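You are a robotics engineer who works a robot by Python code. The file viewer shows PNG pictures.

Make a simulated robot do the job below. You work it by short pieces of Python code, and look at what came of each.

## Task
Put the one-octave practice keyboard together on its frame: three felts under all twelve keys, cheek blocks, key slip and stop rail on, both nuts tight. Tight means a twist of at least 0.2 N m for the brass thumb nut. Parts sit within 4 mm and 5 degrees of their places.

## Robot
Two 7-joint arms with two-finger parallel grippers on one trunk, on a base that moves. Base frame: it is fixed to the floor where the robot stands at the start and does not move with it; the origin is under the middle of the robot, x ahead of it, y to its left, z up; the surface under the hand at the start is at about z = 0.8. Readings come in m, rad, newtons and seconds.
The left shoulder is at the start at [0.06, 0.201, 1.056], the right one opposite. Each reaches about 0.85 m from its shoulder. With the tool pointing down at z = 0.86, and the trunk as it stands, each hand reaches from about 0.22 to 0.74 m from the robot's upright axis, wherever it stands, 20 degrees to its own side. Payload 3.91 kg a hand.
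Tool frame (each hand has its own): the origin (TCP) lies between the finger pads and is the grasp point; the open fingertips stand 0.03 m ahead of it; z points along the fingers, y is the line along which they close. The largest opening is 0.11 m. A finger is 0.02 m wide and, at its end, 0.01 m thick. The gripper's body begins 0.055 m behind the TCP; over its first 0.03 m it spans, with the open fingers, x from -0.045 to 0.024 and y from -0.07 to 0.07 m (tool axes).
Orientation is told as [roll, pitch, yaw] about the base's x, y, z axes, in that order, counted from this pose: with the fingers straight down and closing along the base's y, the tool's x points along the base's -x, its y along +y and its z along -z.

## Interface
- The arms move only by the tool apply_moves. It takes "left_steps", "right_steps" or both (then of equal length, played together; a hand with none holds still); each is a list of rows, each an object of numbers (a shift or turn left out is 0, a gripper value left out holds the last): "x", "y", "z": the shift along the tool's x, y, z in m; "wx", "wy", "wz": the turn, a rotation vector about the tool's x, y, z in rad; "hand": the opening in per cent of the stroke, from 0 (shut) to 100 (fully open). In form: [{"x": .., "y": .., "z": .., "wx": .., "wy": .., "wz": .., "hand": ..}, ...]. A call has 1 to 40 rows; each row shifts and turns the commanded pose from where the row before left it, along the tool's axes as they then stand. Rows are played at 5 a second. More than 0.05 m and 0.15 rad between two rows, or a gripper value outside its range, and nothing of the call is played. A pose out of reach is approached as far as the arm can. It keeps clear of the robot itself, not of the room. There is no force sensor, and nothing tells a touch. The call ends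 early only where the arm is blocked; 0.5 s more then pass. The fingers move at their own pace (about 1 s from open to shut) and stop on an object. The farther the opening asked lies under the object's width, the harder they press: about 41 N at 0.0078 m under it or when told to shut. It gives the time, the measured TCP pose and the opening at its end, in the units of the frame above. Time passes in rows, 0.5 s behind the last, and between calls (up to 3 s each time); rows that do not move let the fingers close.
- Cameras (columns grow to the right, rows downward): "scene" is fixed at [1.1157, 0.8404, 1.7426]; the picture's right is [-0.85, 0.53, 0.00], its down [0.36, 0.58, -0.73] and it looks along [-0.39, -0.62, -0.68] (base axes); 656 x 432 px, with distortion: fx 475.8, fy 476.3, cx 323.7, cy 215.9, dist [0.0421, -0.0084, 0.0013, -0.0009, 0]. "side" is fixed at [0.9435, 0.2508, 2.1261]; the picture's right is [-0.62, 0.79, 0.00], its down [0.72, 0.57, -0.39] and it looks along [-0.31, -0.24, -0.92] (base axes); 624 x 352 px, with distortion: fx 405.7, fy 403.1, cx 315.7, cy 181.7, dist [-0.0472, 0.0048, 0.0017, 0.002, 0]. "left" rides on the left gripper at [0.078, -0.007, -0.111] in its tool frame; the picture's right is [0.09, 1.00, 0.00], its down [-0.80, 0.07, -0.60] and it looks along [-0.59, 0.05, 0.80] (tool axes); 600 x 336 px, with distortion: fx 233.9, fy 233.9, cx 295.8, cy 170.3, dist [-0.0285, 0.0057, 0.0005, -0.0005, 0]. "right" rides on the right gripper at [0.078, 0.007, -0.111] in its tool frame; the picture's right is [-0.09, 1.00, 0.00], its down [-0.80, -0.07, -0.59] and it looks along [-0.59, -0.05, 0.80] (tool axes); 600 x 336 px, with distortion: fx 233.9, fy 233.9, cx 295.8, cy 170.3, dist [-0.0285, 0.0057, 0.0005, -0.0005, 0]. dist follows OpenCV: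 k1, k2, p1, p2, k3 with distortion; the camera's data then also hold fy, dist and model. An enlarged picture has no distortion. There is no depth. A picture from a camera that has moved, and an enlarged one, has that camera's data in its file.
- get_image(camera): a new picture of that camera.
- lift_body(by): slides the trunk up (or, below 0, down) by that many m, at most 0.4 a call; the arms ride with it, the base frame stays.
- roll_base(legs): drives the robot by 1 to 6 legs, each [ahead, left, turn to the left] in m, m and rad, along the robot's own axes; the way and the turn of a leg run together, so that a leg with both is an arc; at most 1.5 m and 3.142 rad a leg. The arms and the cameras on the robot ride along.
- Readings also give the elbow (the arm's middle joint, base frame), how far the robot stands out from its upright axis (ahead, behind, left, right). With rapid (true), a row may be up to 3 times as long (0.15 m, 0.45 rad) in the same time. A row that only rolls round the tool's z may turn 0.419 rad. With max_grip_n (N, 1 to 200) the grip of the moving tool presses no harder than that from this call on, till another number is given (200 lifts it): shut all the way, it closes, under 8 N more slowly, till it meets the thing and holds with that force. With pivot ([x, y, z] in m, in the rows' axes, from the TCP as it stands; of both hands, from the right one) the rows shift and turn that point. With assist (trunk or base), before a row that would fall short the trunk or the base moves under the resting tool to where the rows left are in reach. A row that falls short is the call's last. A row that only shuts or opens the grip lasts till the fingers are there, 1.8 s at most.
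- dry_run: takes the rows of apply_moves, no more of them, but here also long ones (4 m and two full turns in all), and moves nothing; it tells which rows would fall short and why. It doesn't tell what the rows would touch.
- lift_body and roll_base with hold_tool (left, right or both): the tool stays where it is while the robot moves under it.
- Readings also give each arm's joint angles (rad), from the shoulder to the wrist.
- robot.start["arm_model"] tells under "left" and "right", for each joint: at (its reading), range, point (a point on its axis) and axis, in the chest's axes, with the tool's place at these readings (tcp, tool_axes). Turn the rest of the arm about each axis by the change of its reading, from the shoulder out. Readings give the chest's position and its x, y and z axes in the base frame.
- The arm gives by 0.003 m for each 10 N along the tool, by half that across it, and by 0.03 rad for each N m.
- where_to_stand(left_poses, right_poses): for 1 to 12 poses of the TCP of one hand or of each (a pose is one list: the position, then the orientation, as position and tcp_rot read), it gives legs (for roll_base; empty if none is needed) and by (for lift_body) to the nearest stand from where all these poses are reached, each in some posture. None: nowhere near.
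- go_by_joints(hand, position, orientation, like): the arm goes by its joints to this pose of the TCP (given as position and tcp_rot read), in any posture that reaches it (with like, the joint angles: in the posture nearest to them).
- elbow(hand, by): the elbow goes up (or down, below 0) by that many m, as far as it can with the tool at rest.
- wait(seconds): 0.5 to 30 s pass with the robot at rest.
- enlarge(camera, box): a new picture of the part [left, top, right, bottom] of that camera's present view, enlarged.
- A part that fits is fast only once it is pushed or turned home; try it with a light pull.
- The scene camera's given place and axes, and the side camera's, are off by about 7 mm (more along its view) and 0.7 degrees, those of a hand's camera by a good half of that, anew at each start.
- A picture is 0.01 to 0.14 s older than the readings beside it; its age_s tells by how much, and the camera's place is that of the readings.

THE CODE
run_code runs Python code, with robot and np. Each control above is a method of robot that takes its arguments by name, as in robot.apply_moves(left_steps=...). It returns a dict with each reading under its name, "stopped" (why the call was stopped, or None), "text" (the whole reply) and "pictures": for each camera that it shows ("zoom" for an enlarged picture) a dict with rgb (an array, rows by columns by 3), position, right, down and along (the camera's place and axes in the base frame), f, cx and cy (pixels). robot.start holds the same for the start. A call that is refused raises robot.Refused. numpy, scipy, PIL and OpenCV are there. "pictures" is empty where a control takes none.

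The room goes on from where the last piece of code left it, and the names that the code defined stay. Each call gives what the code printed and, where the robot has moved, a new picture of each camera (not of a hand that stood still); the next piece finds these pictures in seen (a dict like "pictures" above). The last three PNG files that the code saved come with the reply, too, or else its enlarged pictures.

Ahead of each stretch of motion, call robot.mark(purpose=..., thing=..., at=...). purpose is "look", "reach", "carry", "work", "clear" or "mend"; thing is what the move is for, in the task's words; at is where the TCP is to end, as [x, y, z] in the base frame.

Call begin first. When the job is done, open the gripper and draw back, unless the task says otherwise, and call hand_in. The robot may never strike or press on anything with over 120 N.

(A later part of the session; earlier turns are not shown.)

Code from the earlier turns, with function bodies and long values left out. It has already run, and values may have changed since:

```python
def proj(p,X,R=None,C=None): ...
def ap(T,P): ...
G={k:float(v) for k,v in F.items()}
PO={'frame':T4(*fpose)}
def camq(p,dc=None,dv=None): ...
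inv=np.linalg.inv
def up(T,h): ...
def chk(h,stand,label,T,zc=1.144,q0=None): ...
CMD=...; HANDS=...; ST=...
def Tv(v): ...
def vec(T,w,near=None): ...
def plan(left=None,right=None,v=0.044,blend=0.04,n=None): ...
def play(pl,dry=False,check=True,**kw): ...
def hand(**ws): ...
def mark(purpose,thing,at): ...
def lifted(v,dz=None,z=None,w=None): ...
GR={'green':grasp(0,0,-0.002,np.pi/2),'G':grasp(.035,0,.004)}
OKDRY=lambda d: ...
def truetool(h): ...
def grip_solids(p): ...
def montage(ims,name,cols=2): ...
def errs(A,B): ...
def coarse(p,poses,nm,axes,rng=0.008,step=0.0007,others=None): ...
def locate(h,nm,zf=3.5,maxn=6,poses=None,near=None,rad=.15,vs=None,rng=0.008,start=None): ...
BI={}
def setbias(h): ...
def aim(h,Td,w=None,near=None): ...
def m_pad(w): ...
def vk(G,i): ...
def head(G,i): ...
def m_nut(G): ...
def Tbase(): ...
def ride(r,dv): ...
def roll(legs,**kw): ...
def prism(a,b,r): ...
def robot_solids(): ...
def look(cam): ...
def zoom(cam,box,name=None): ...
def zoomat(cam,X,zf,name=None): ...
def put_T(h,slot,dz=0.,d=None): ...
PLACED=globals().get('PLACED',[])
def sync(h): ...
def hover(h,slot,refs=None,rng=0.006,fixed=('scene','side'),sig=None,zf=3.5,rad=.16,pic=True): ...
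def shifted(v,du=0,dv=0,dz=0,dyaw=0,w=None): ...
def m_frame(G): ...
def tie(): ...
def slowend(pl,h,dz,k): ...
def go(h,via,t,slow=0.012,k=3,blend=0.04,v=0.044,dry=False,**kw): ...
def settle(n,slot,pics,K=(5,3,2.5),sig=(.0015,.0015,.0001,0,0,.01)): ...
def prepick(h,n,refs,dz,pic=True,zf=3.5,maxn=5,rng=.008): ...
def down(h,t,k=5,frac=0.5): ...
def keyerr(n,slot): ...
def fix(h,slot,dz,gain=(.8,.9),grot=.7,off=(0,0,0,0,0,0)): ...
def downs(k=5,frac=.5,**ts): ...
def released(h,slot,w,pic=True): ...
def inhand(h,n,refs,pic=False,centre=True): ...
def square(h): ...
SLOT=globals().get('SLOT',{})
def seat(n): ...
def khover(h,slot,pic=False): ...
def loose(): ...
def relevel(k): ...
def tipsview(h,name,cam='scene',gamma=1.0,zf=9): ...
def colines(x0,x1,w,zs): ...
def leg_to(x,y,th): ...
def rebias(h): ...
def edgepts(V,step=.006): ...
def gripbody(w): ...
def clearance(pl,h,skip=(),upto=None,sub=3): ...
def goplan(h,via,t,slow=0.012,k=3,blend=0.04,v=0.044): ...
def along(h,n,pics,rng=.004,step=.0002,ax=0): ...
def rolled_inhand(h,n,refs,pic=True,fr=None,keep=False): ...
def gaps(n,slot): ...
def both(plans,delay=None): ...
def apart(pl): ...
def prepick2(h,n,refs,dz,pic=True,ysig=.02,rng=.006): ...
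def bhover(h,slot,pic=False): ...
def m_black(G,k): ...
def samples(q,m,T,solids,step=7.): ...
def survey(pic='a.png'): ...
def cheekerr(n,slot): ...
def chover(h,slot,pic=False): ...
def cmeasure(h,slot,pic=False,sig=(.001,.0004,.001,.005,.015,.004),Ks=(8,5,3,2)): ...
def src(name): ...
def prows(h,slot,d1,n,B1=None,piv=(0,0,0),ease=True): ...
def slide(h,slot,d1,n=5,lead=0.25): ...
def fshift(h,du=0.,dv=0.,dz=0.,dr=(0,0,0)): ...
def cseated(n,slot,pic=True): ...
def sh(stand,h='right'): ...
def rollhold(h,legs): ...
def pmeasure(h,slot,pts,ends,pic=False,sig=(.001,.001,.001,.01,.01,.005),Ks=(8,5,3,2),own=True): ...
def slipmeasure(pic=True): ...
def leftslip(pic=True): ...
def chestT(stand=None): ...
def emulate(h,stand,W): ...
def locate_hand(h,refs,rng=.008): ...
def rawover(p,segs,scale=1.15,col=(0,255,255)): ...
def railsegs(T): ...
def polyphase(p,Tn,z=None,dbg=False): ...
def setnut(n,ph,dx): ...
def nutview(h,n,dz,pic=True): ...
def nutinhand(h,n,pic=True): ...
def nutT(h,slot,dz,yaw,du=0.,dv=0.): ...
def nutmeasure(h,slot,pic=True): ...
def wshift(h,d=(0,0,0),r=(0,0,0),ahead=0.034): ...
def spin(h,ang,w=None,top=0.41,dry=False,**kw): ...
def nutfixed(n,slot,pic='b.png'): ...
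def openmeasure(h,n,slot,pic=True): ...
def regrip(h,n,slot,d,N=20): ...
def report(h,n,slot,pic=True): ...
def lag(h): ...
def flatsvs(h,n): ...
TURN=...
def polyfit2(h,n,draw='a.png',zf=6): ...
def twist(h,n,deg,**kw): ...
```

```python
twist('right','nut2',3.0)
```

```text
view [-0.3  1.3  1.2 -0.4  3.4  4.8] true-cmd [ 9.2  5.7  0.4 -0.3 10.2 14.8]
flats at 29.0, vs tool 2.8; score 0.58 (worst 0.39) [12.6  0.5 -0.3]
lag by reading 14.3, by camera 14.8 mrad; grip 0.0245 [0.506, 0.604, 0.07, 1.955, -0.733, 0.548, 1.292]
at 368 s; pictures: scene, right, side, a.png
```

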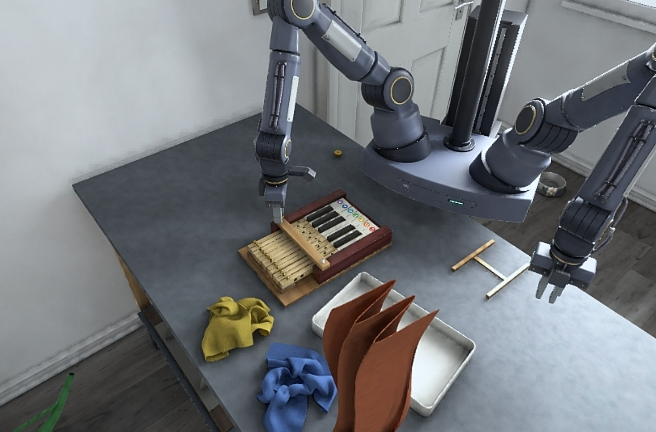

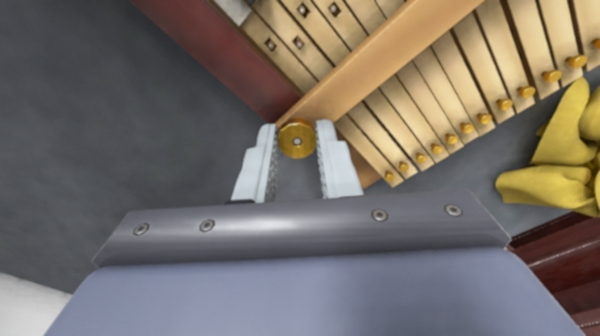

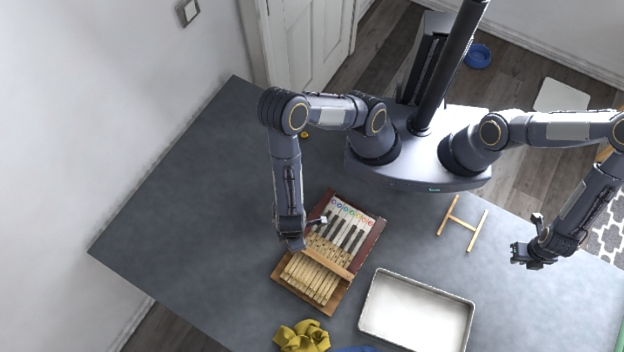

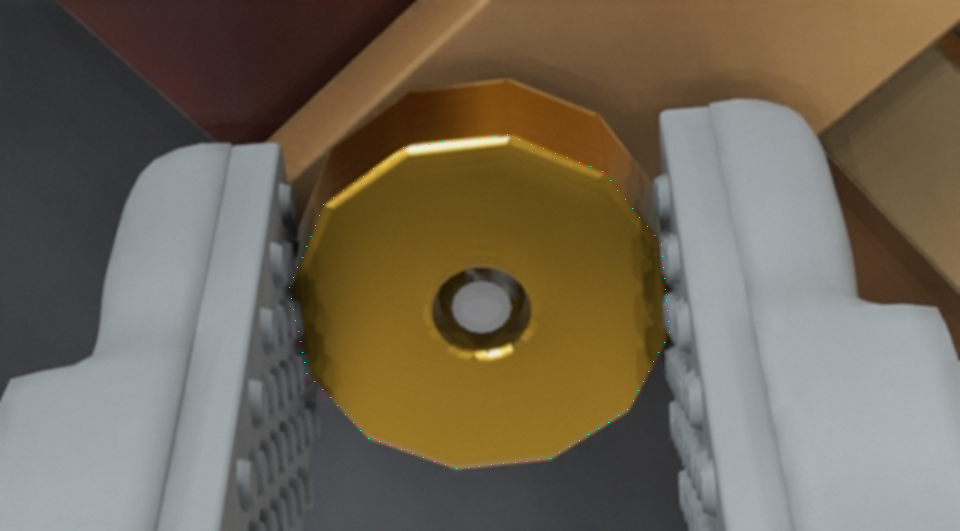

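```python
mark('clear','brass thumb nut',CMD['right']); hand(right=0.038); print('lag after opening',lag('right'))
Tr=locate_hand('right',['frame']+PLACED,rng=.004); polyfit2('right','nut2'); PLACED.append('nut2'); SLOT['nut2']='nutR'
for yw in (28,58,88):
    setnut('nut1',yw,(0,0)); G0=PO['nut1']@GR['nut1']; BI['right']=np.array([9.5,5.5,-1,0,0,3])*1e-3
    c=CMD['right']; t=aim('right',up(G0,0.028),0.046,near=np.radians(yw)); a=lifted(c,0.035); m1=np.r_[0.62,-0.13,0.93,(c+(t-c)*0.35)[3:]]; m2=np.r_[0.44,-0.245,0.90,(c+(t-c)*0.85)[3:]]
    pl=plan(right=[a,m1,m2,t],blend=0.04); print(yw); play(pl,dry=True); clearance(pl,'right')
print(np.round(pl['right'],3))
```

```text
lag after opening 12.260928987207542
view [-1.8  1.5  0.3  0.9  4.6  3.9] true-cmd [ 9.3  7.1  0.7 -1.6 10.7 11.1]
flats at 28.0, vs tool 1.9; score 0.63 (worst 0.39) [12.7  0.5 -0.3]
28
13 rows; every row is in reach
13 rows; gaps: hand-rail 2.9 @0.0; hand-nut2 4.7 @1.0; hand-frame 14.6 @1.0; hand-cheek1 16.0 @0.0; hand-nut1 19.0 @13.0; hand-A 24.8 @0.0; hand-k5 24.9 @0.0; hand-B 24.9 @0.0; hand-k3 29.1 @0.0
58
15 rows; every row is in reach
15 rows; gaps: hand-rail 2.9 @0.0; hand-nut2 5.1 @1.0; hand-frame 14.8 @1.3; hand-cheek1 16.0 @0.0; hand-nut1 19.0 @15.0; hand-A 24.8 @0.0; hand-k5 24.9 @0.0; hand-B 24.9 @0.0; hand-k3 29.1 @0.0
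88
19 rows; every row is in reach
19 rows; gaps: hand-rail 2.9 @0.0; hand-nut2 5.5 @1.0; hand-frame 14.8 @1.3; hand-cheek1 16.0 @0.0; hand-nut1 19.0 @19.0; hand-A 24.8 @0.0; hand-k5 24.9 @0.0; hand-B 24.9 @0.0; hand-k3 29.1 @0.0
[[ 0.711 -0.014  0.916 -0.005 -0.004 -0.594  0.038]
 [ 0.701 -0.026  0.936 -0.005 -0.004 -0.518  0.038]
 [ 0.686 -0.046  0.936 -0.005 -0.004 -0.389  0.038]
 [ 0.67  -0.066  0.934 -0.005 -0.004 -0.26   0.038]
 [ 0.654 -0.086  0.933 -0.004 -0.003 -0.13   0.038]
 [ 0.638 -0.107  0.932 -0.004 -0.003 -0.001  0.046]
 [ 0.621 -0.126  0.93  -0.004 -0.003  0.128  0.046]
 [ 0.601 -0.142  0.927 -0.003 -0.003  0.257  0.046]
 [ 0.58  -0.156  0.923 -0.003 -0.002  0.386  0.046]
 [ 0.558 -0.17   0.92  -0.003 -0.002  0.515  0.046]
 [ 0.536 -0.184  0.916 -0.002 -0.002  0.644  0.046]
 [ 0.514 -0.198  0.912 -0.002 -0.002  0.774  0.046]
 [ 0.492 -0.212  0.909 -0.002 -0.001  0.903  0.046]
 [ 0.471 -0.225  0.905 -0.001 -0.001  1.032  0.046]
 [ 0.448 -0.239  0.901 -0.001 -0.001  1.161  0.046]
 [ 0.42  -0.248  0.89  -0.001 -0.001  1.29   0.046]
 [ 0.388 -0.253  0.876 -0.    -0.     1.419  0.046]
 [ 0.367 -0.256  0.866 -0.    -0.     1.502  0.046]
 [ 0.359 -0.257  0.862  0.     0.     1.533  0.046]]
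at 368 s; pictures: scene, right, side, a.png
```

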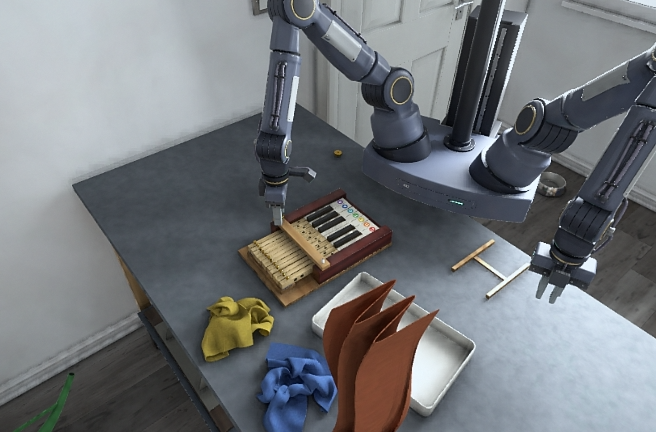

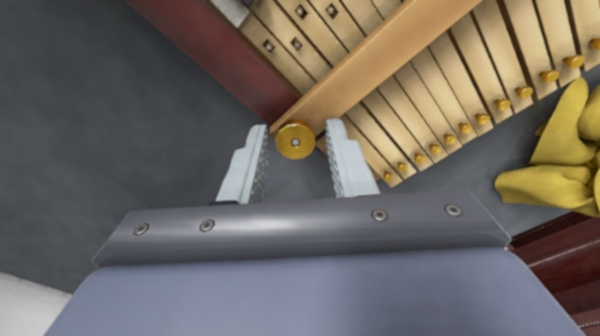

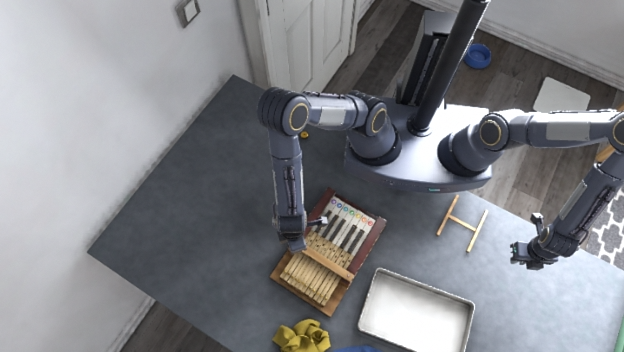

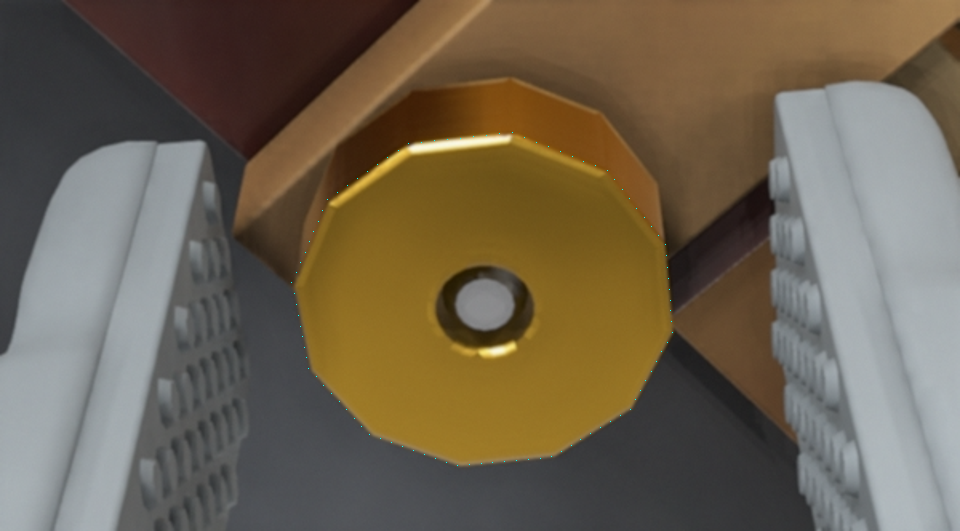

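```python
PLACED.remove('nut2'); print(ST['right_joint angles'])
mark('work','brass thumb nut',CMD['right']); hand(right=0.,max_grip_n=45); print('grip',HANDS['right'][1],'lag',lag('right'))
Tr=locate_hand('right',['frame']+PLACED,rng=.004); polyfit2('right','nut2')
def slowtwist(h,n,deg,rows=3):
    spin(h,np.radians(deg),top=np.radians(deg)/rows*(1.0001 if rows<4 else 1.25)); l=lag(h); Tr=locate_hand(h,['frame']+PLACED,rng=.004); a=polyfit2(h,n)
    print('lag by reading %.1f, by camera %.1f mrad; grip'%(l,BI[h][5]*1000),HANDS[h][1],ST[h+'_joint angles']); return l,a
slowtwist('right','nut2',4.)
```

```text
[0.503, 0.606, 0.07, 1.953, -0.731, 0.55, 1.295]
grip 0.0242 lag 11.260928987207542
view [-1.4  0.4  0.5  0.6  4.7  3. ] true-cmd [ 8.4  6.4  0.1 -4.1 12.  10.7]
flats at 29.0, vs tool 2.9; score 0.56 (worst 0.40) [12.6  0.6 -0.3]
view [-0.2  0.9  0.5  1.6  5.9  4.4] true-cmd [ 8.3  6.5  0.  -3.2  6.6 21.9]
flats at 26.0, vs tool 3.3; score 0.59 (worst 0.41) [12.6  0.5 -0.3]
lag by reading 20.1, by camera 21.9 mrad; grip 0.0242 [0.483, 0.606, 0.045, 1.958, -0.723, 0.539, 1.353]
at 370 s; pictures: scene, right, side, a.png
```

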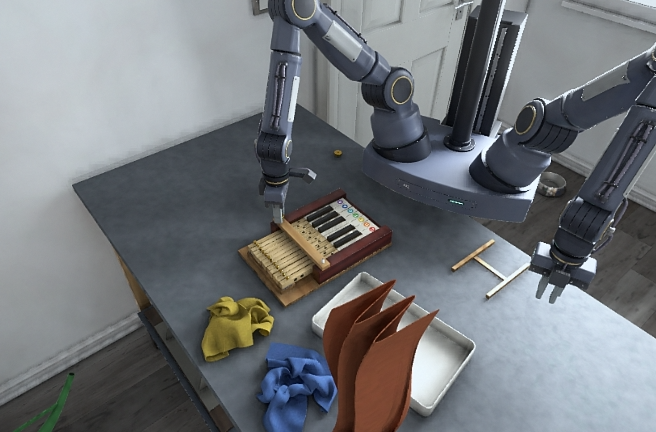

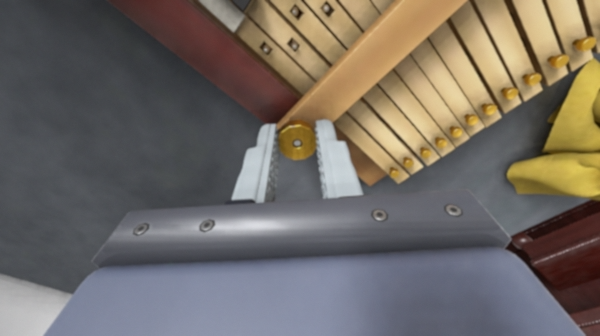

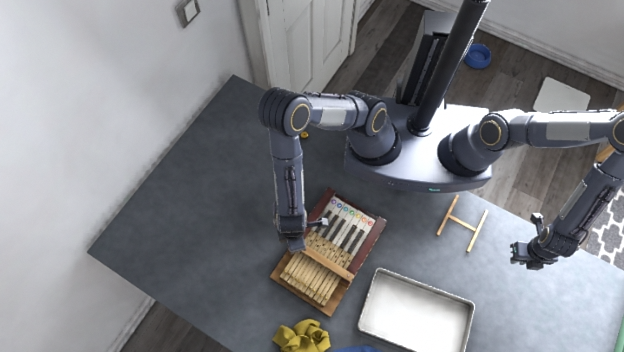

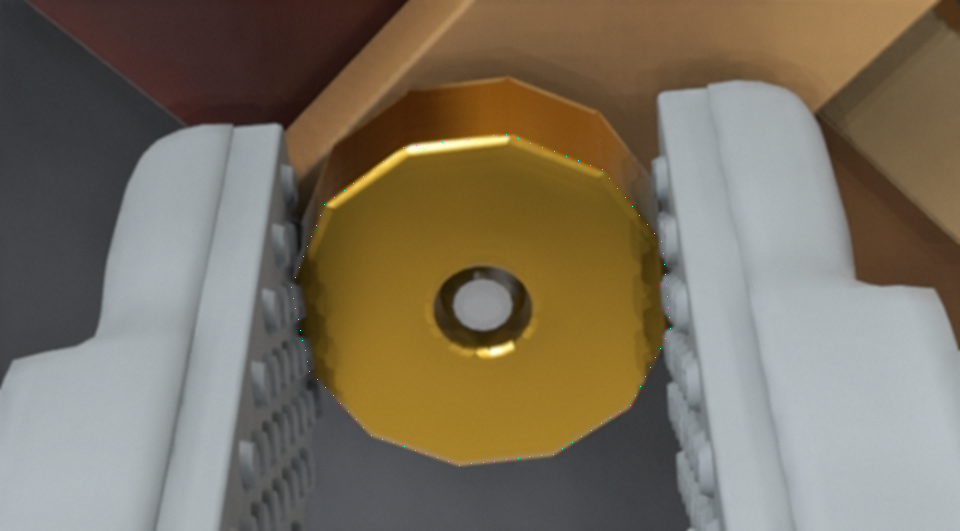

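```python
l1,a1=slowtwist('right','nut2',2.5,rows=2); c1=BI['right'][5]*1000
```

```text
view [-1.3  0.8 -0.   3.5  5.   3.6] true-cmd [ 8.4  6.4  0.  -0.7 10.2 18.8]
flats at 23.0, vs tool 3.0; score 0.59 (worst 0.41) [12.6  0.5 -0.3]
lag by reading 14.7, by camera 18.8 mrad; grip 0.0242 [0.482, 0.604, 0.038, 1.957, -0.707, 0.534, 1.382]
at 371 s; pictures: scene, side, a.png
```

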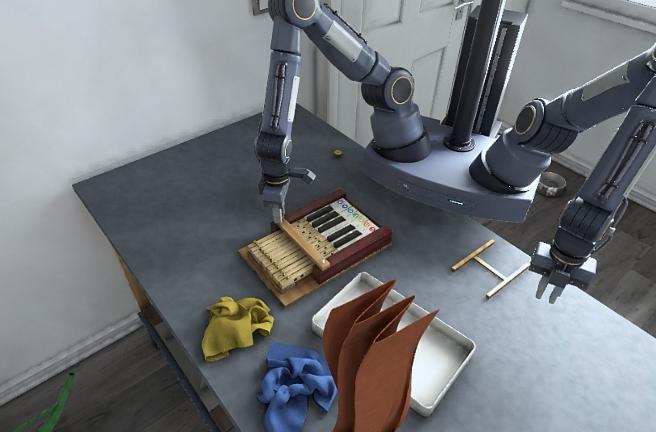

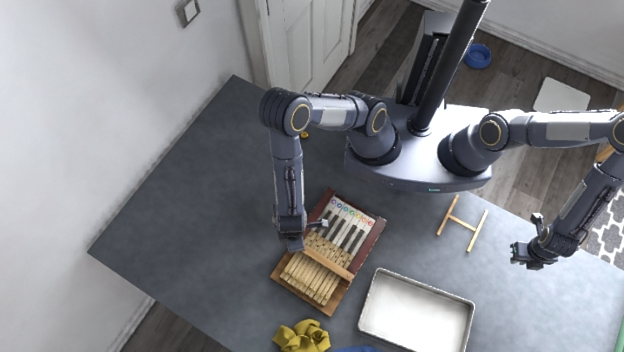

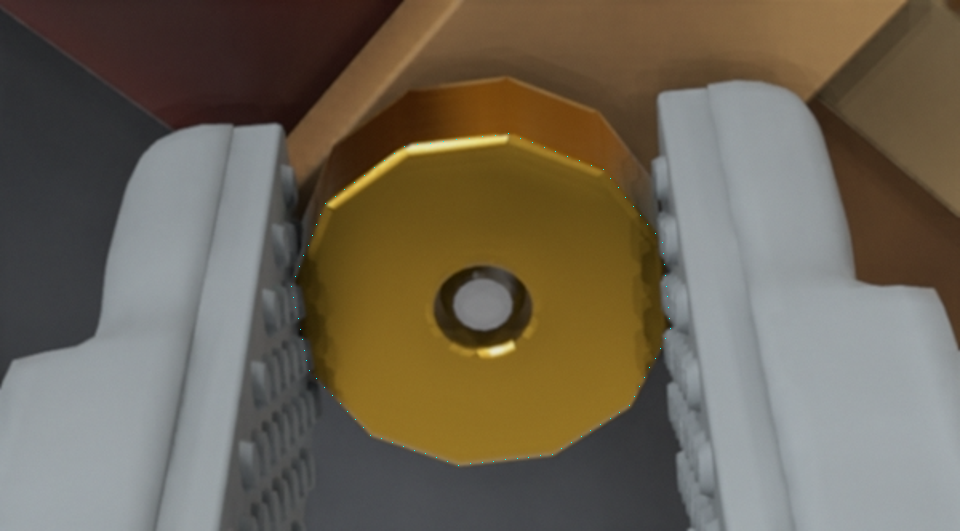

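```python
LG=[]
for k in range(3):
    a0=a1; l1,a1=slowtwist('right','nut2',4.,rows=3); adv=(a0-a1+15)%30-15; LG.append((l1,BI['right'][5]*1000,adv))
    if (l1+BI['right'][5]*1000)/2>27 or adv<1.6: break
print(LG)
```

```text
view [-1.7  1.   0.2  0.7  3.6  4.5] true-cmd [ 8.5  6.4 -0.1 -2.6 10.4 21. ]
flats at 20.0, vs tool 3.9; score 0.59 (worst 0.41) [12.6  0.5 -0.3]
lag by reading 20.5, by camera 21.0 mrad; grip 0.0242 [0.466, 0.606, 0.021, 1.955, -0.689, 0.532, 1.438]
view [-1.6 -0.8  1.3 -0.8  4.   6.5] true-cmd [ 8.4  6.6  0.  -4.6  8.2 25.6]
flats at 16.0, vs tool 3.7; score 0.58 (worst 0.41) [12.6  0.5 -0.3]
lag by reading 26.3, by camera 25.6 mrad; grip 0.0241 [0.45, 0.604, 0.003, 1.957, -0.674, 0.527, 1.491]
view [-0.9  0.4  0.4  0.   3.7  4.7] true-cmd [ 8.6  6.5 -0.1 -3.9 11.2 28.9]
flats at 13.0, vs tool 4.5; score 0.59 (worst 0.41) [12.6  0.4 -0.3]
lag by reading 27.1, by camera 28.9 mrad; grip 0.0241 [0.443, 0.606, -0.01, 1.953, -0.653, 0.524, 1.536]
[(np.float64(20.52093504911867), np.float64(20.95980753661553), np.float64(3.0)), (np.float64(26.334365207600573), np.float64(25.598479393473706), np.float64(4.0)), (np.float64(27.148021377497056), np.float64(28.851482690998687), np.float64(3.0))]
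at 373 s; pictures: scene, right, side, a.png
```

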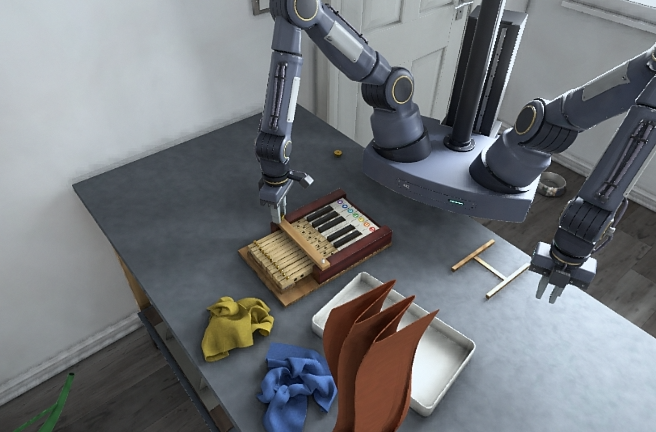

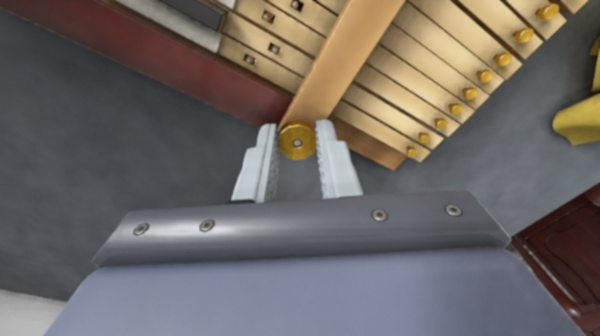

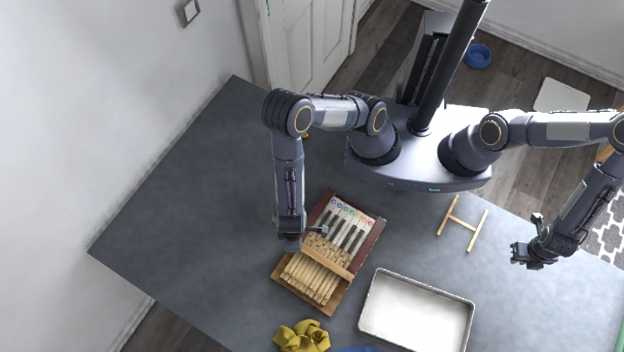

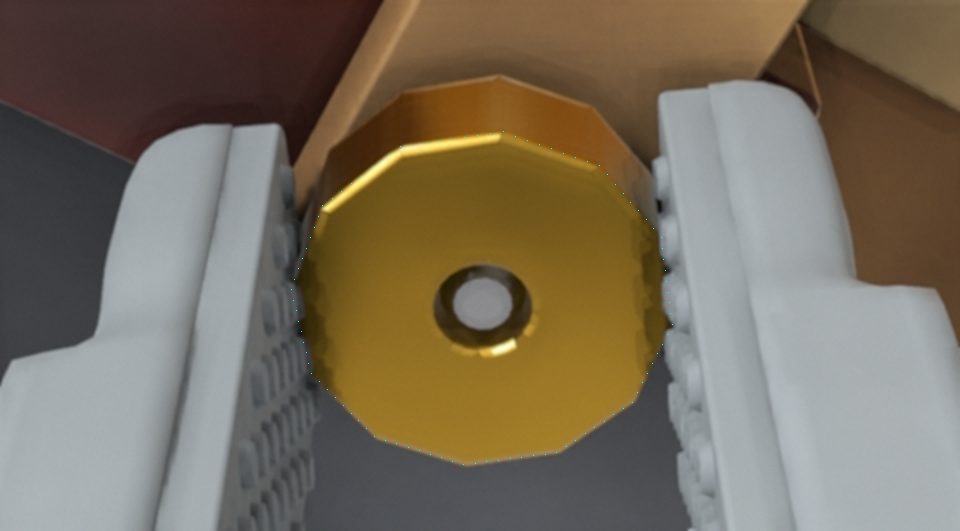

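```python
cb=BI['right'][5]*1000; lb=lag('right')
mark('clear','brass thumb nut',CMD['right']); hand(right=0.038)
Tr=locate_hand('right',['frame']+PLACED,rng=.004); polyfit2('right','nut2'); nutfixed('nut2','nutR',None)
print('spring-back: reading %.1f, camera %.1f mrad'%(lb-lag('right'),cb-BI['right'][5]*1000)); PLACED.append('nut2')
```

```text
view [-1.1  1.   0.3  1.2  3.7  3.8] true-cmd [ 8.6  5.9 -0.8 -2.1  3.7  6.8]
flats at 13.0, vs tool 5.7; score 0.66 (worst 0.40) [12.6  0.4 -0.3]
sc/nut2 n66 m0.74
nut by the scene camera [-0.18 -0.07  2.33]
spring-back: reading 21.2, camera 22.0 mrad
at 374 s; pictures: scene, right, side, a.png
```

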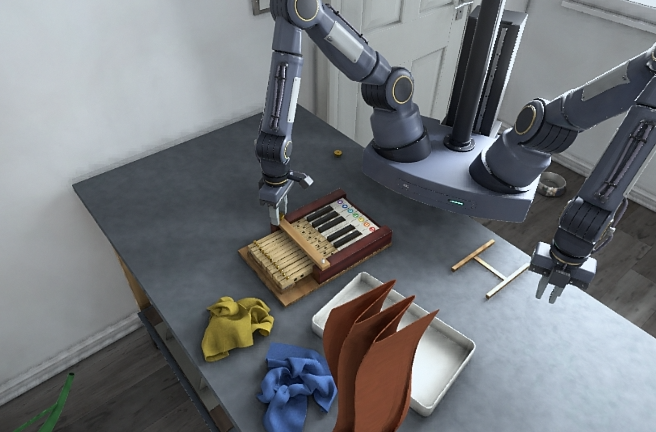

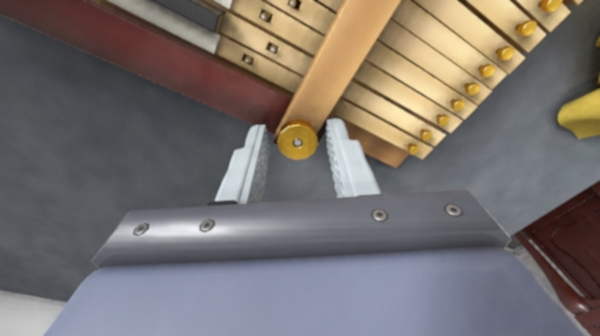

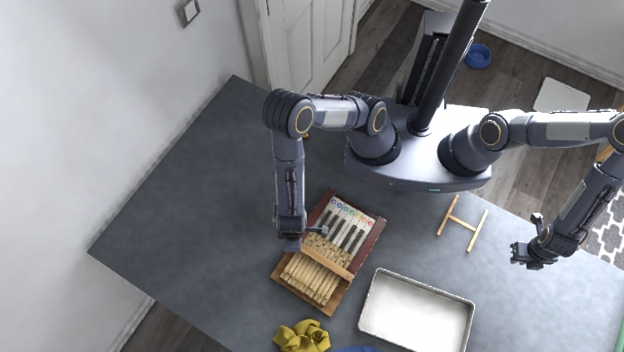

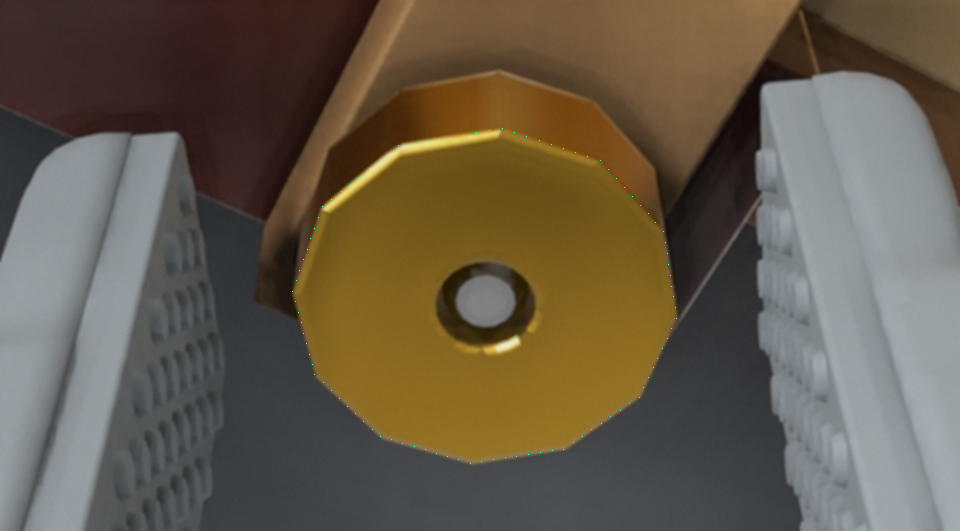

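```python
setnut('nut1',58,(0,0)); G0=PO['nut1']@GR['nut1']; BI['right']=np.array([9.5,5.5,-1,0,0,3])*1e-3
c=CMD['right']; t=aim('right',up(G0,0.030),0.046,near=np.radians(58)); a=lifted(c,0.04); m1=np.r_[0.62,-0.13,0.93,(c+(t-c)*0.35)[3:]]; m2=np.r_[0.44,-0.245,0.90,(c+(t-c)*0.85)[3:]]
pl=plan(right=[a,m1,m2,t],blend=0.025); print(np.round(pl['right'][:3],3)); play(pl,dry=True); clearance(pl,'right')
mark('reach','second brass thumb nut',G0[:3,3]); play(pl)
print(ST['right_joint angles'],ST['right_elbow'],ST['chest position'],'reading-cmd',np.round((vec(HANDS['right'][0],0,CMD['right'][5])-CMD['right'])[:6]*1000,1))
nutview('right','nut1',0.030); tipsview('right','b.png')
```

```text
[[ 0.711 -0.013  0.917 -0.004 -0.006 -0.922  0.038]
 [ 0.704 -0.022  0.941 -0.004 -0.006 -0.868  0.038]
 [ 0.686 -0.046  0.939 -0.003 -0.005 -0.733  0.038]]
17 rows; every row is in reach
17 rows; gaps: hand-rail 3.0 @0.0; hand-nut2 6.1 @0.0; hand-frame 15.3 @0.0; hand-cheek1 16.1 @0.0; hand-nut1 21.0 @17.0; hand-A 24.9 @0.0; hand-k5 24.9 @0.0; hand-B 25.0 @0.0
[1.873, 0.51, -0.166, 2.423, -1.133, -0.246, -1.335] [0.4445, -0.2772, 1.3688] [0.206, 0.1032, 1.1463] reading-cmd [11.2  0.1 -1.5  4.   1.   7.7]
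ri/nut1 n187 m0.86
view [-2.2  1.1  1.   0.2 -0.2  0. ] tool vs wanted [ 2.41 -2.99  0.45 -3.36  3.15 -3.1 ] true-cmd [10.8  1.9 -1.5  3.4  3.1  6.1]
polygon (np.float64(27.5), array([12.617 ,  0.0225,  0.014 ]), np.float64(0.016979489157143042))
at 378 s; pictures: scene, right, side, a.png, b.png
```

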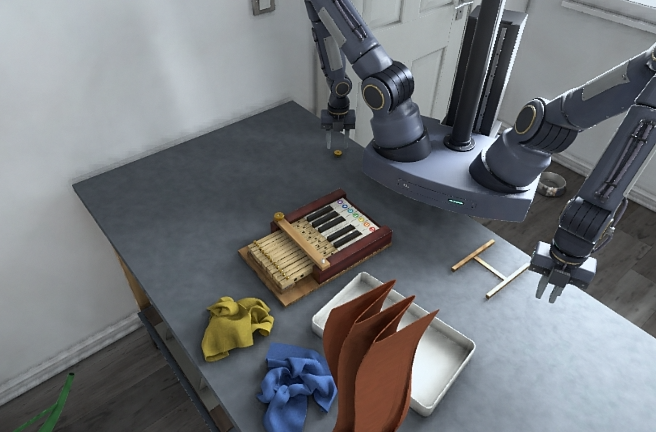

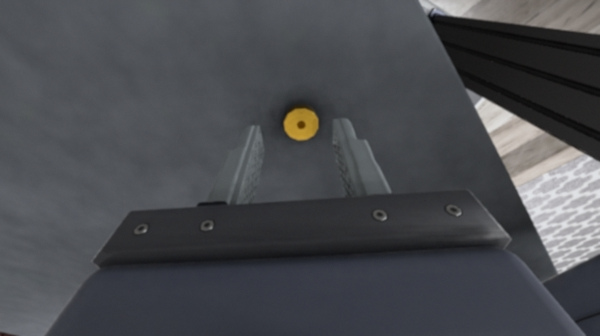

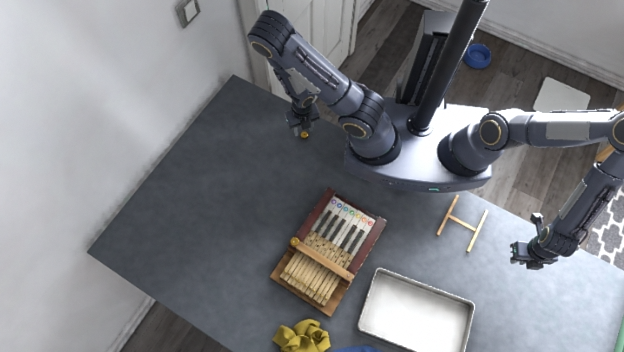

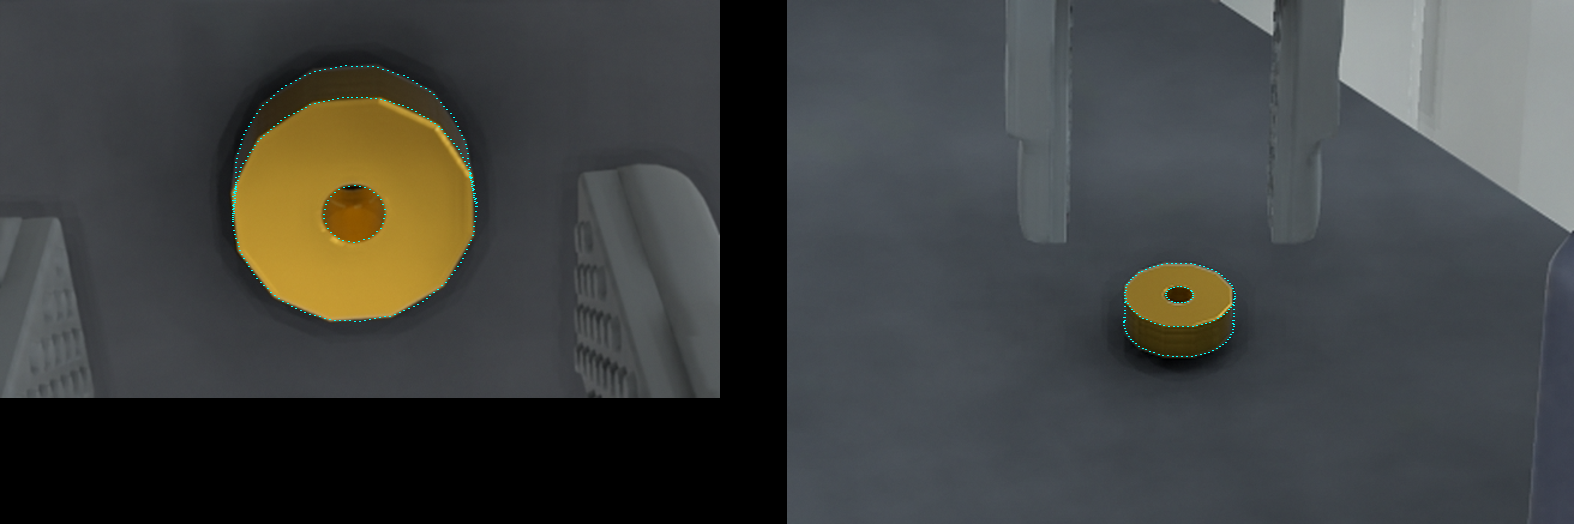

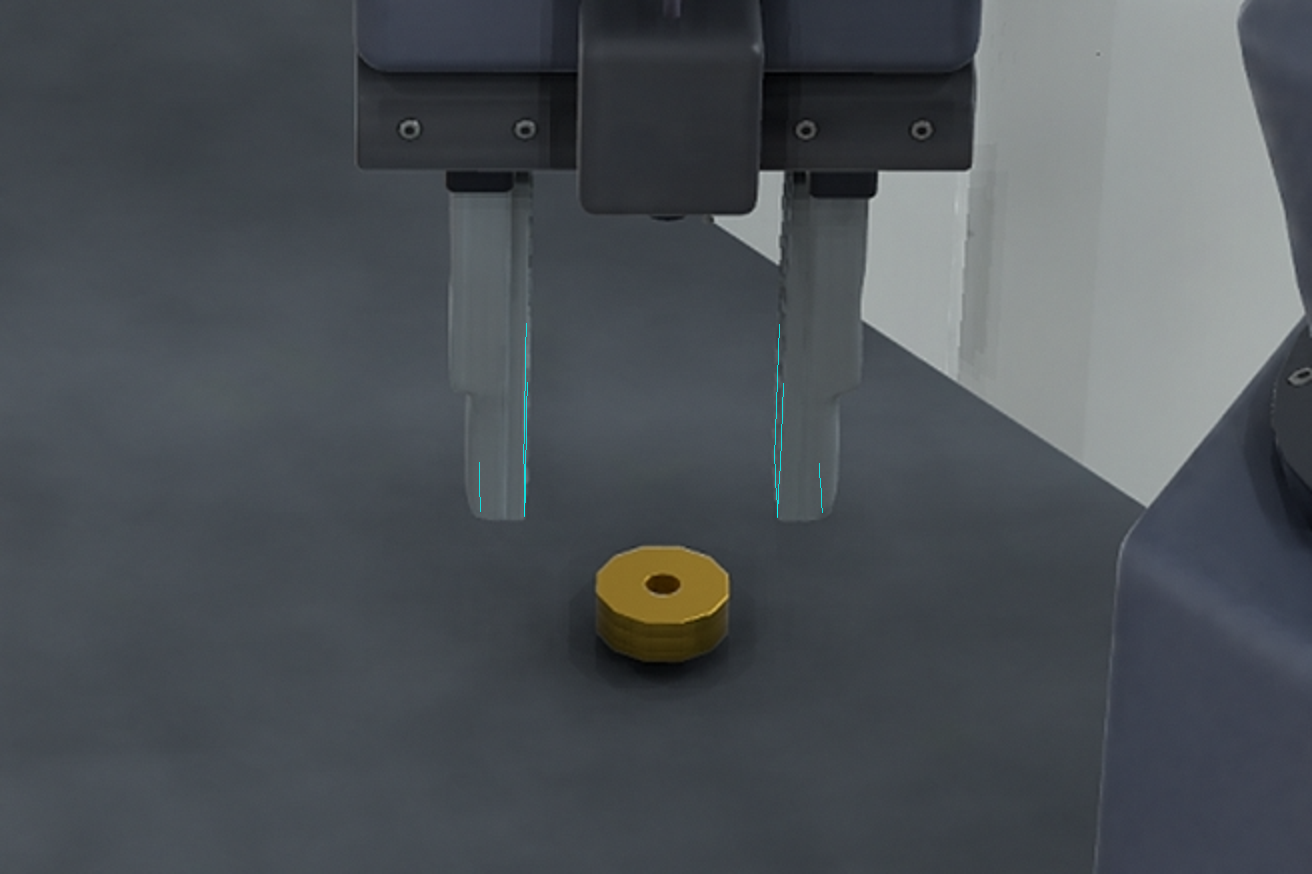

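```python
setnut('nut1',57.5,(0,0)); G0=PO['nut1']@GR['nut1']; BI['right'][2]=-0.0015; t=aim('right',G0,0.034)
mark('reach','second brass thumb nut',G0[:3,3]); down('right',t,k=5,frac=0.55); hand(right=0.,max_grip_n=20)
print('grip',HANDS['right'][1],'reading-cmd',np.round((vec(HANDS['right'][0],0,CMD['right'][5])-CMD['right'])[:6]*1000,1))
nutinhand('right','nut1')
S5r=(ST['chest position'][0],ST['chest position'][1],np.arctan2(ST['chest axes'][0][1],ST['chest axes'][0][0]))
YH=np.radians(5.45+235)
BIs=BI['right'].copy(); BI['right']=np.array([7.5,6.5,-0.5,0,0,3])*1e-3
c=CMD['right']; t=aim('right',nutT('right','nutL',0.021,YH),near=YH)
a=lifted(c,0.04); m1=np.r_[0.47,-0.235,0.915,(c+(t-c)*0.2)[3:]]; m2=np.r_[0.63,-0.07,0.95,(c+(t-c)*0.56)[3:]]; m3=np.r_[0.688,0.14,0.945,(c+(t-c)*0.92)[3:]]
pl=goplan('right',[a,m1,m2,m3],t,slow=0.007,k=2,blend=0.035); print(np.round(pl['right'],3)); d=play(pl,dry=True); clearance(pl,'right')
chk('right',S5r,'nutL',Tv(t),q0=[.6,.8,.7,1.8,-1.1,.9,-2.8])
```

```text
grip 0.0244 reading-cmd [11.7  2.1 -2.  -0.6  1.1 10.5]
sc/nut1 n68 m0.46
ri/nut1 n141 m0.91
view [-1.1  1.7 -0.1  0.1  0.1 -0. ] tool vs wanted [-1.44  0.16  0.17  2.11 -1.83 -2.29] true-cmd [10.9  3.1 -1.7  1.3  1.3  8.4]
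polygon (np.float64(27.5), array([12.6456,  0.0279,  0.024 ]), np.float64(0.03855958626505004))
nut in tool [ 1.5  -0.09 33.33]
[[ 0.358 -0.253  0.848 -0.003 -0.003  0.999  0.   ]
 [ 0.368 -0.251  0.876 -0.003 -0.003  1.055  0.   ]
 [ 0.391 -0.248  0.887 -0.003 -0.003  1.187  0.   ]
 [ 0.414 -0.244  0.895 -0.003 -0.003  1.318  0.   ]
 [ 0.437 -0.24   0.903 -0.003 -0.003  1.45   0.   ]
 [ 0.46  -0.236  0.911 -0.003 -0.003  1.581  0.   ]
 [ 0.48  -0.224  0.917 -0.003 -0.002  1.712  0.   ]
 [ 0.499 -0.205  0.921 -0.002 -0.002  1.844  0.   ]
 [ 0.517 -0.186  0.925 -0.002 -0.002  1.975  0.   ]
 [ 0.535 -0.168  0.929 -0.002 -0.002  2.107  0.   ]
 [ 0.554 -0.149  0.933 -0.002 -0.002  2.238  0.   ]
 [ 0.572 -0.13   0.937 -0.002 -0.002  2.37   0.   ]
 [ 0.59  -0.111  0.941 -0.002 -0.002  2.501  0.   ]
 [ 0.608 -0.092  0.945 -0.002 -0.002  2.632  0.   ]
 [ 0.625 -0.073  0.949 -0.002 -0.001  2.764  0.   ]
 [ 0.635 -0.05   0.95  -0.001 -0.001  2.895  0.   ]
 [ 0.642 -0.026  0.949 -0.001 -0.001  3.027  0.   ]
 [ 0.649 -0.002  0.948 -0.001 -0.001  3.158  0.   ]
 [ 0.655  0.022  0.948 -0.001 -0.001  3.289  0.   ]
 [ 0.662  0.046  0.947 -0.001 -0.001  3.421  0.   ]
 [ 0.669  0.07   0.947 -0.001 -0.001  3.552  0.   ]
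 [ 0.675  0.094  0.946 -0.001 -0.001  3.684  0.   ]
 [ 0.682  0.118  0.946 -0.    -0.     3.815  0.   ]
 [ 0.688  0.141  0.943 -0.    -0.     3.947  0.   ]
 [ 0.691  0.162  0.936 -0.    -0.     4.078  0.   ]
 [ 0.693  0.176  0.93  -0.    -0.     4.162  0.   ]
 [ 0.693  0.181  0.928  0.     0.     4.194  0.   ]
 [ 0.693  0.181  0.925  0.     0.     4.194  0.   ]
 [ 0.693  0.181  0.921  0.     0.     4.194  0.   ]]
29 rows; every row is in reach
29 rows; gaps: hand-table 4.5 @0.0; part-table 5.2 @0.0; hand-frame 13.8 @29.0; part-frame 14.4 @29.0; hand-rail 22.0 @29.0; part-rail 22.8 @29.0
right nutL         err 0.000 dist 0.401 yaw -120 q [ 0.47  0.92  0.7   1.81 -1.17  1.   -2.76] elbow [ 0.66 -0.08  1.3 ]
at 381 s; pictures: scene, right, side, a.png
```

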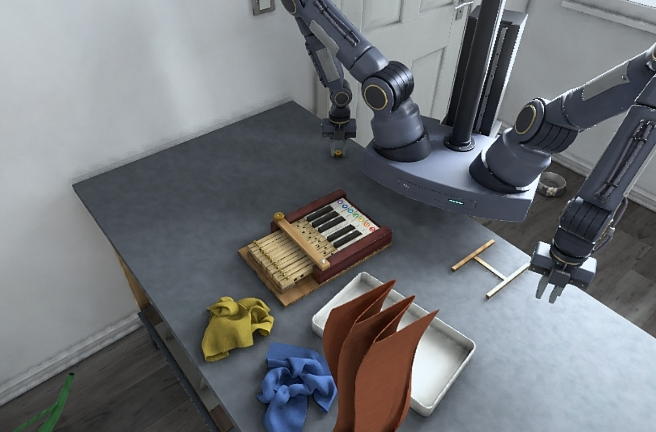

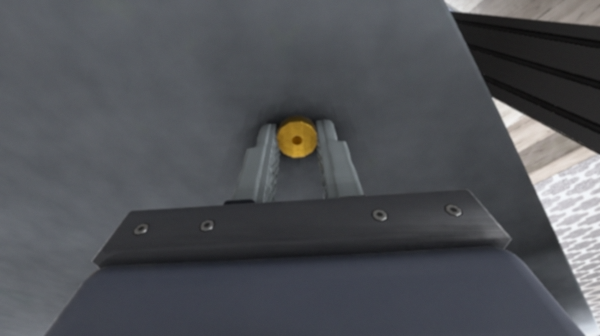

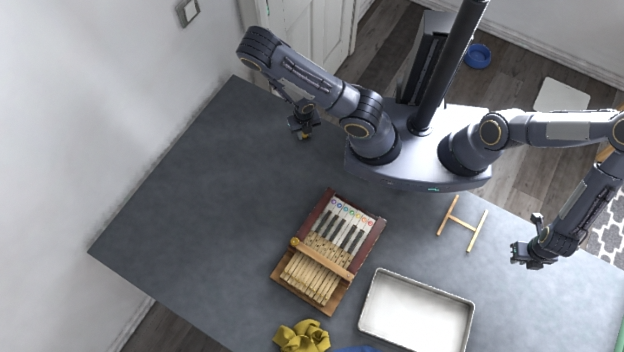

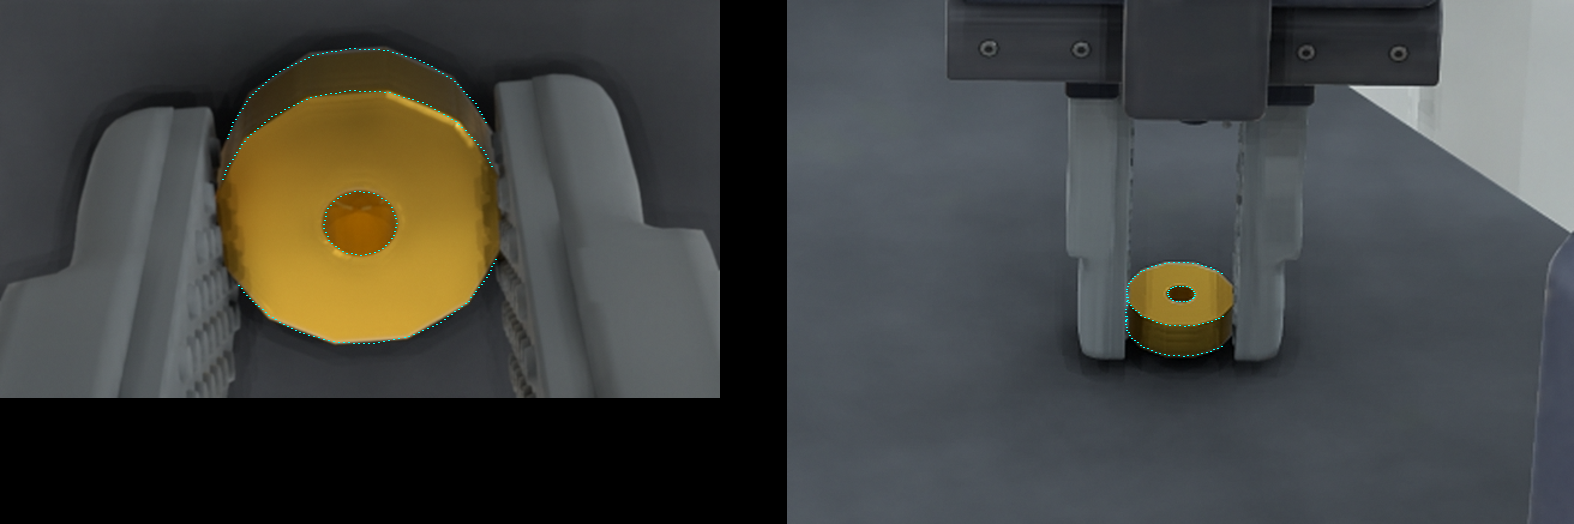

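```python
mark('carry','second brass thumb nut',nutT('right','nutL',0,YH)[:3,3]); play(pl)
print(ST['right_joint angles'],ST["right joints allow a turn about the tool's z of"],HANDS['right'][1])
p=nutmeasure('right','nutL')
```

```text
[0.635, 1.082, 0.967, 1.785, -1.365, 1.206, -2.71] [6.283, -0.175] 0.0244
view [-2.1 -1.4 -0.  -0.6  1.9  3.6] true-cmd [ 8.4  5.4 -0.  -6.8  6.5  9.9]
nut foot [ 0.68 -0.85 21.51] tool lean [ 1.9 -9.2] grip 0.0244 flats vs tool 0.9 [12.55 -0.12  0.  ] reading-cmd [10.5  6.8  0.  -5.4  8.   6.4]
at 387 s; pictures: scene, right, side, a.png
```

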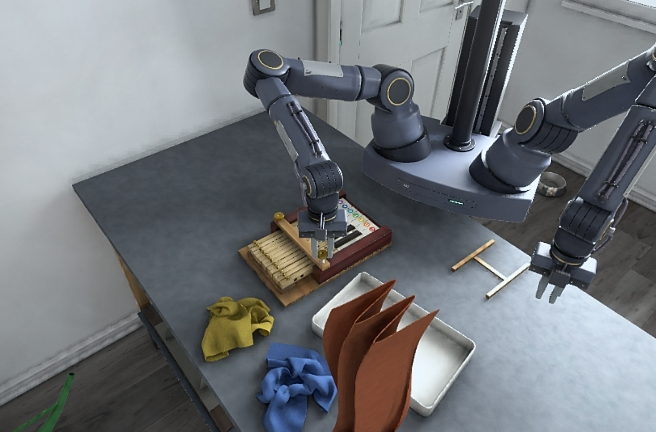

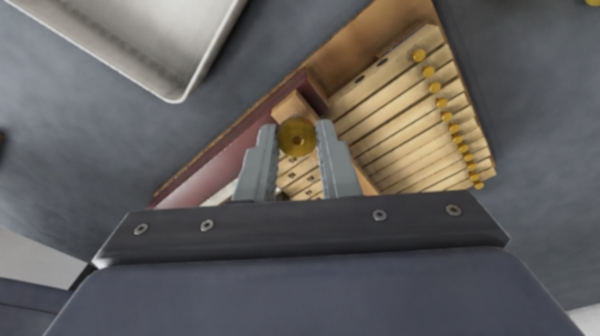

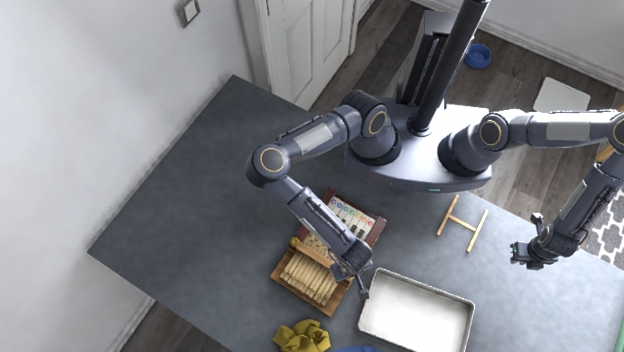

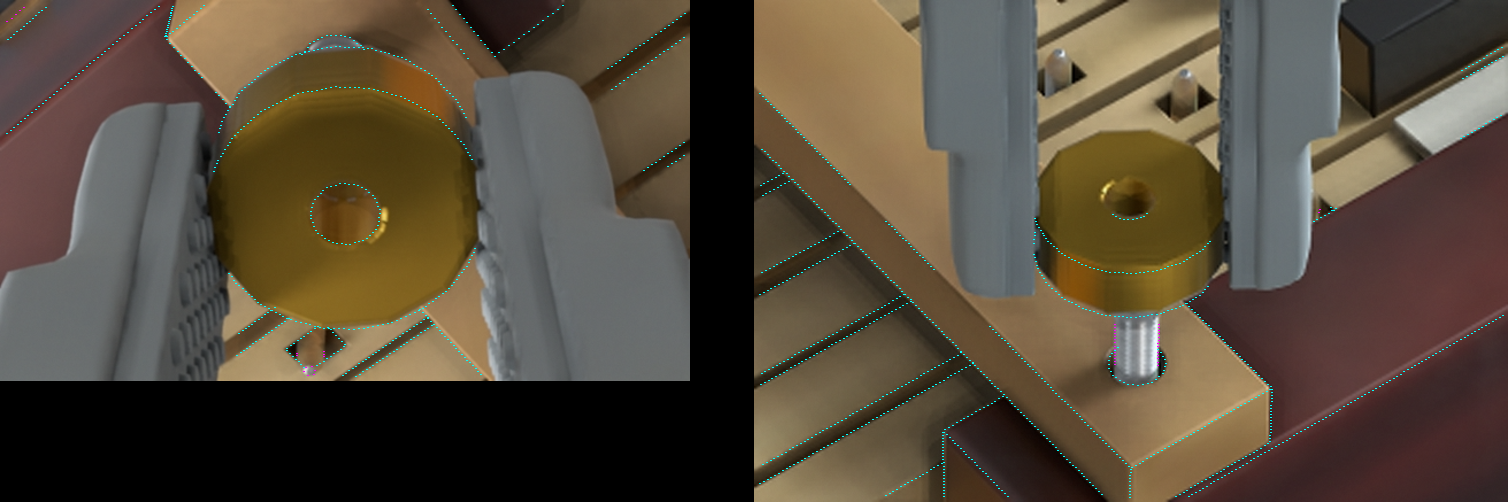

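```python
t=wshift('right',(-0.75,0.7,-9.3),(-7,-1,0)); down('right',t,k=4,frac=0.4)
p=nutmeasure('right','nutL')
```

```text
view [-2.  -0.1  1.3  0.3  2.3  3.6] true-cmd [ 7.3  5.4  0.1 -0.5  7.5  9.6]
nut foot [-0.95 -0.14 12.28] tool lean [-4.9  0.6] grip 0.0244 flats vs tool -0.1 [12.58 -0.08 -0.  ] reading-cmd [ 9.3  5.5 -1.2  1.7  8.3  5.9]
at 388 s; pictures: scene, right, side, a.png
```

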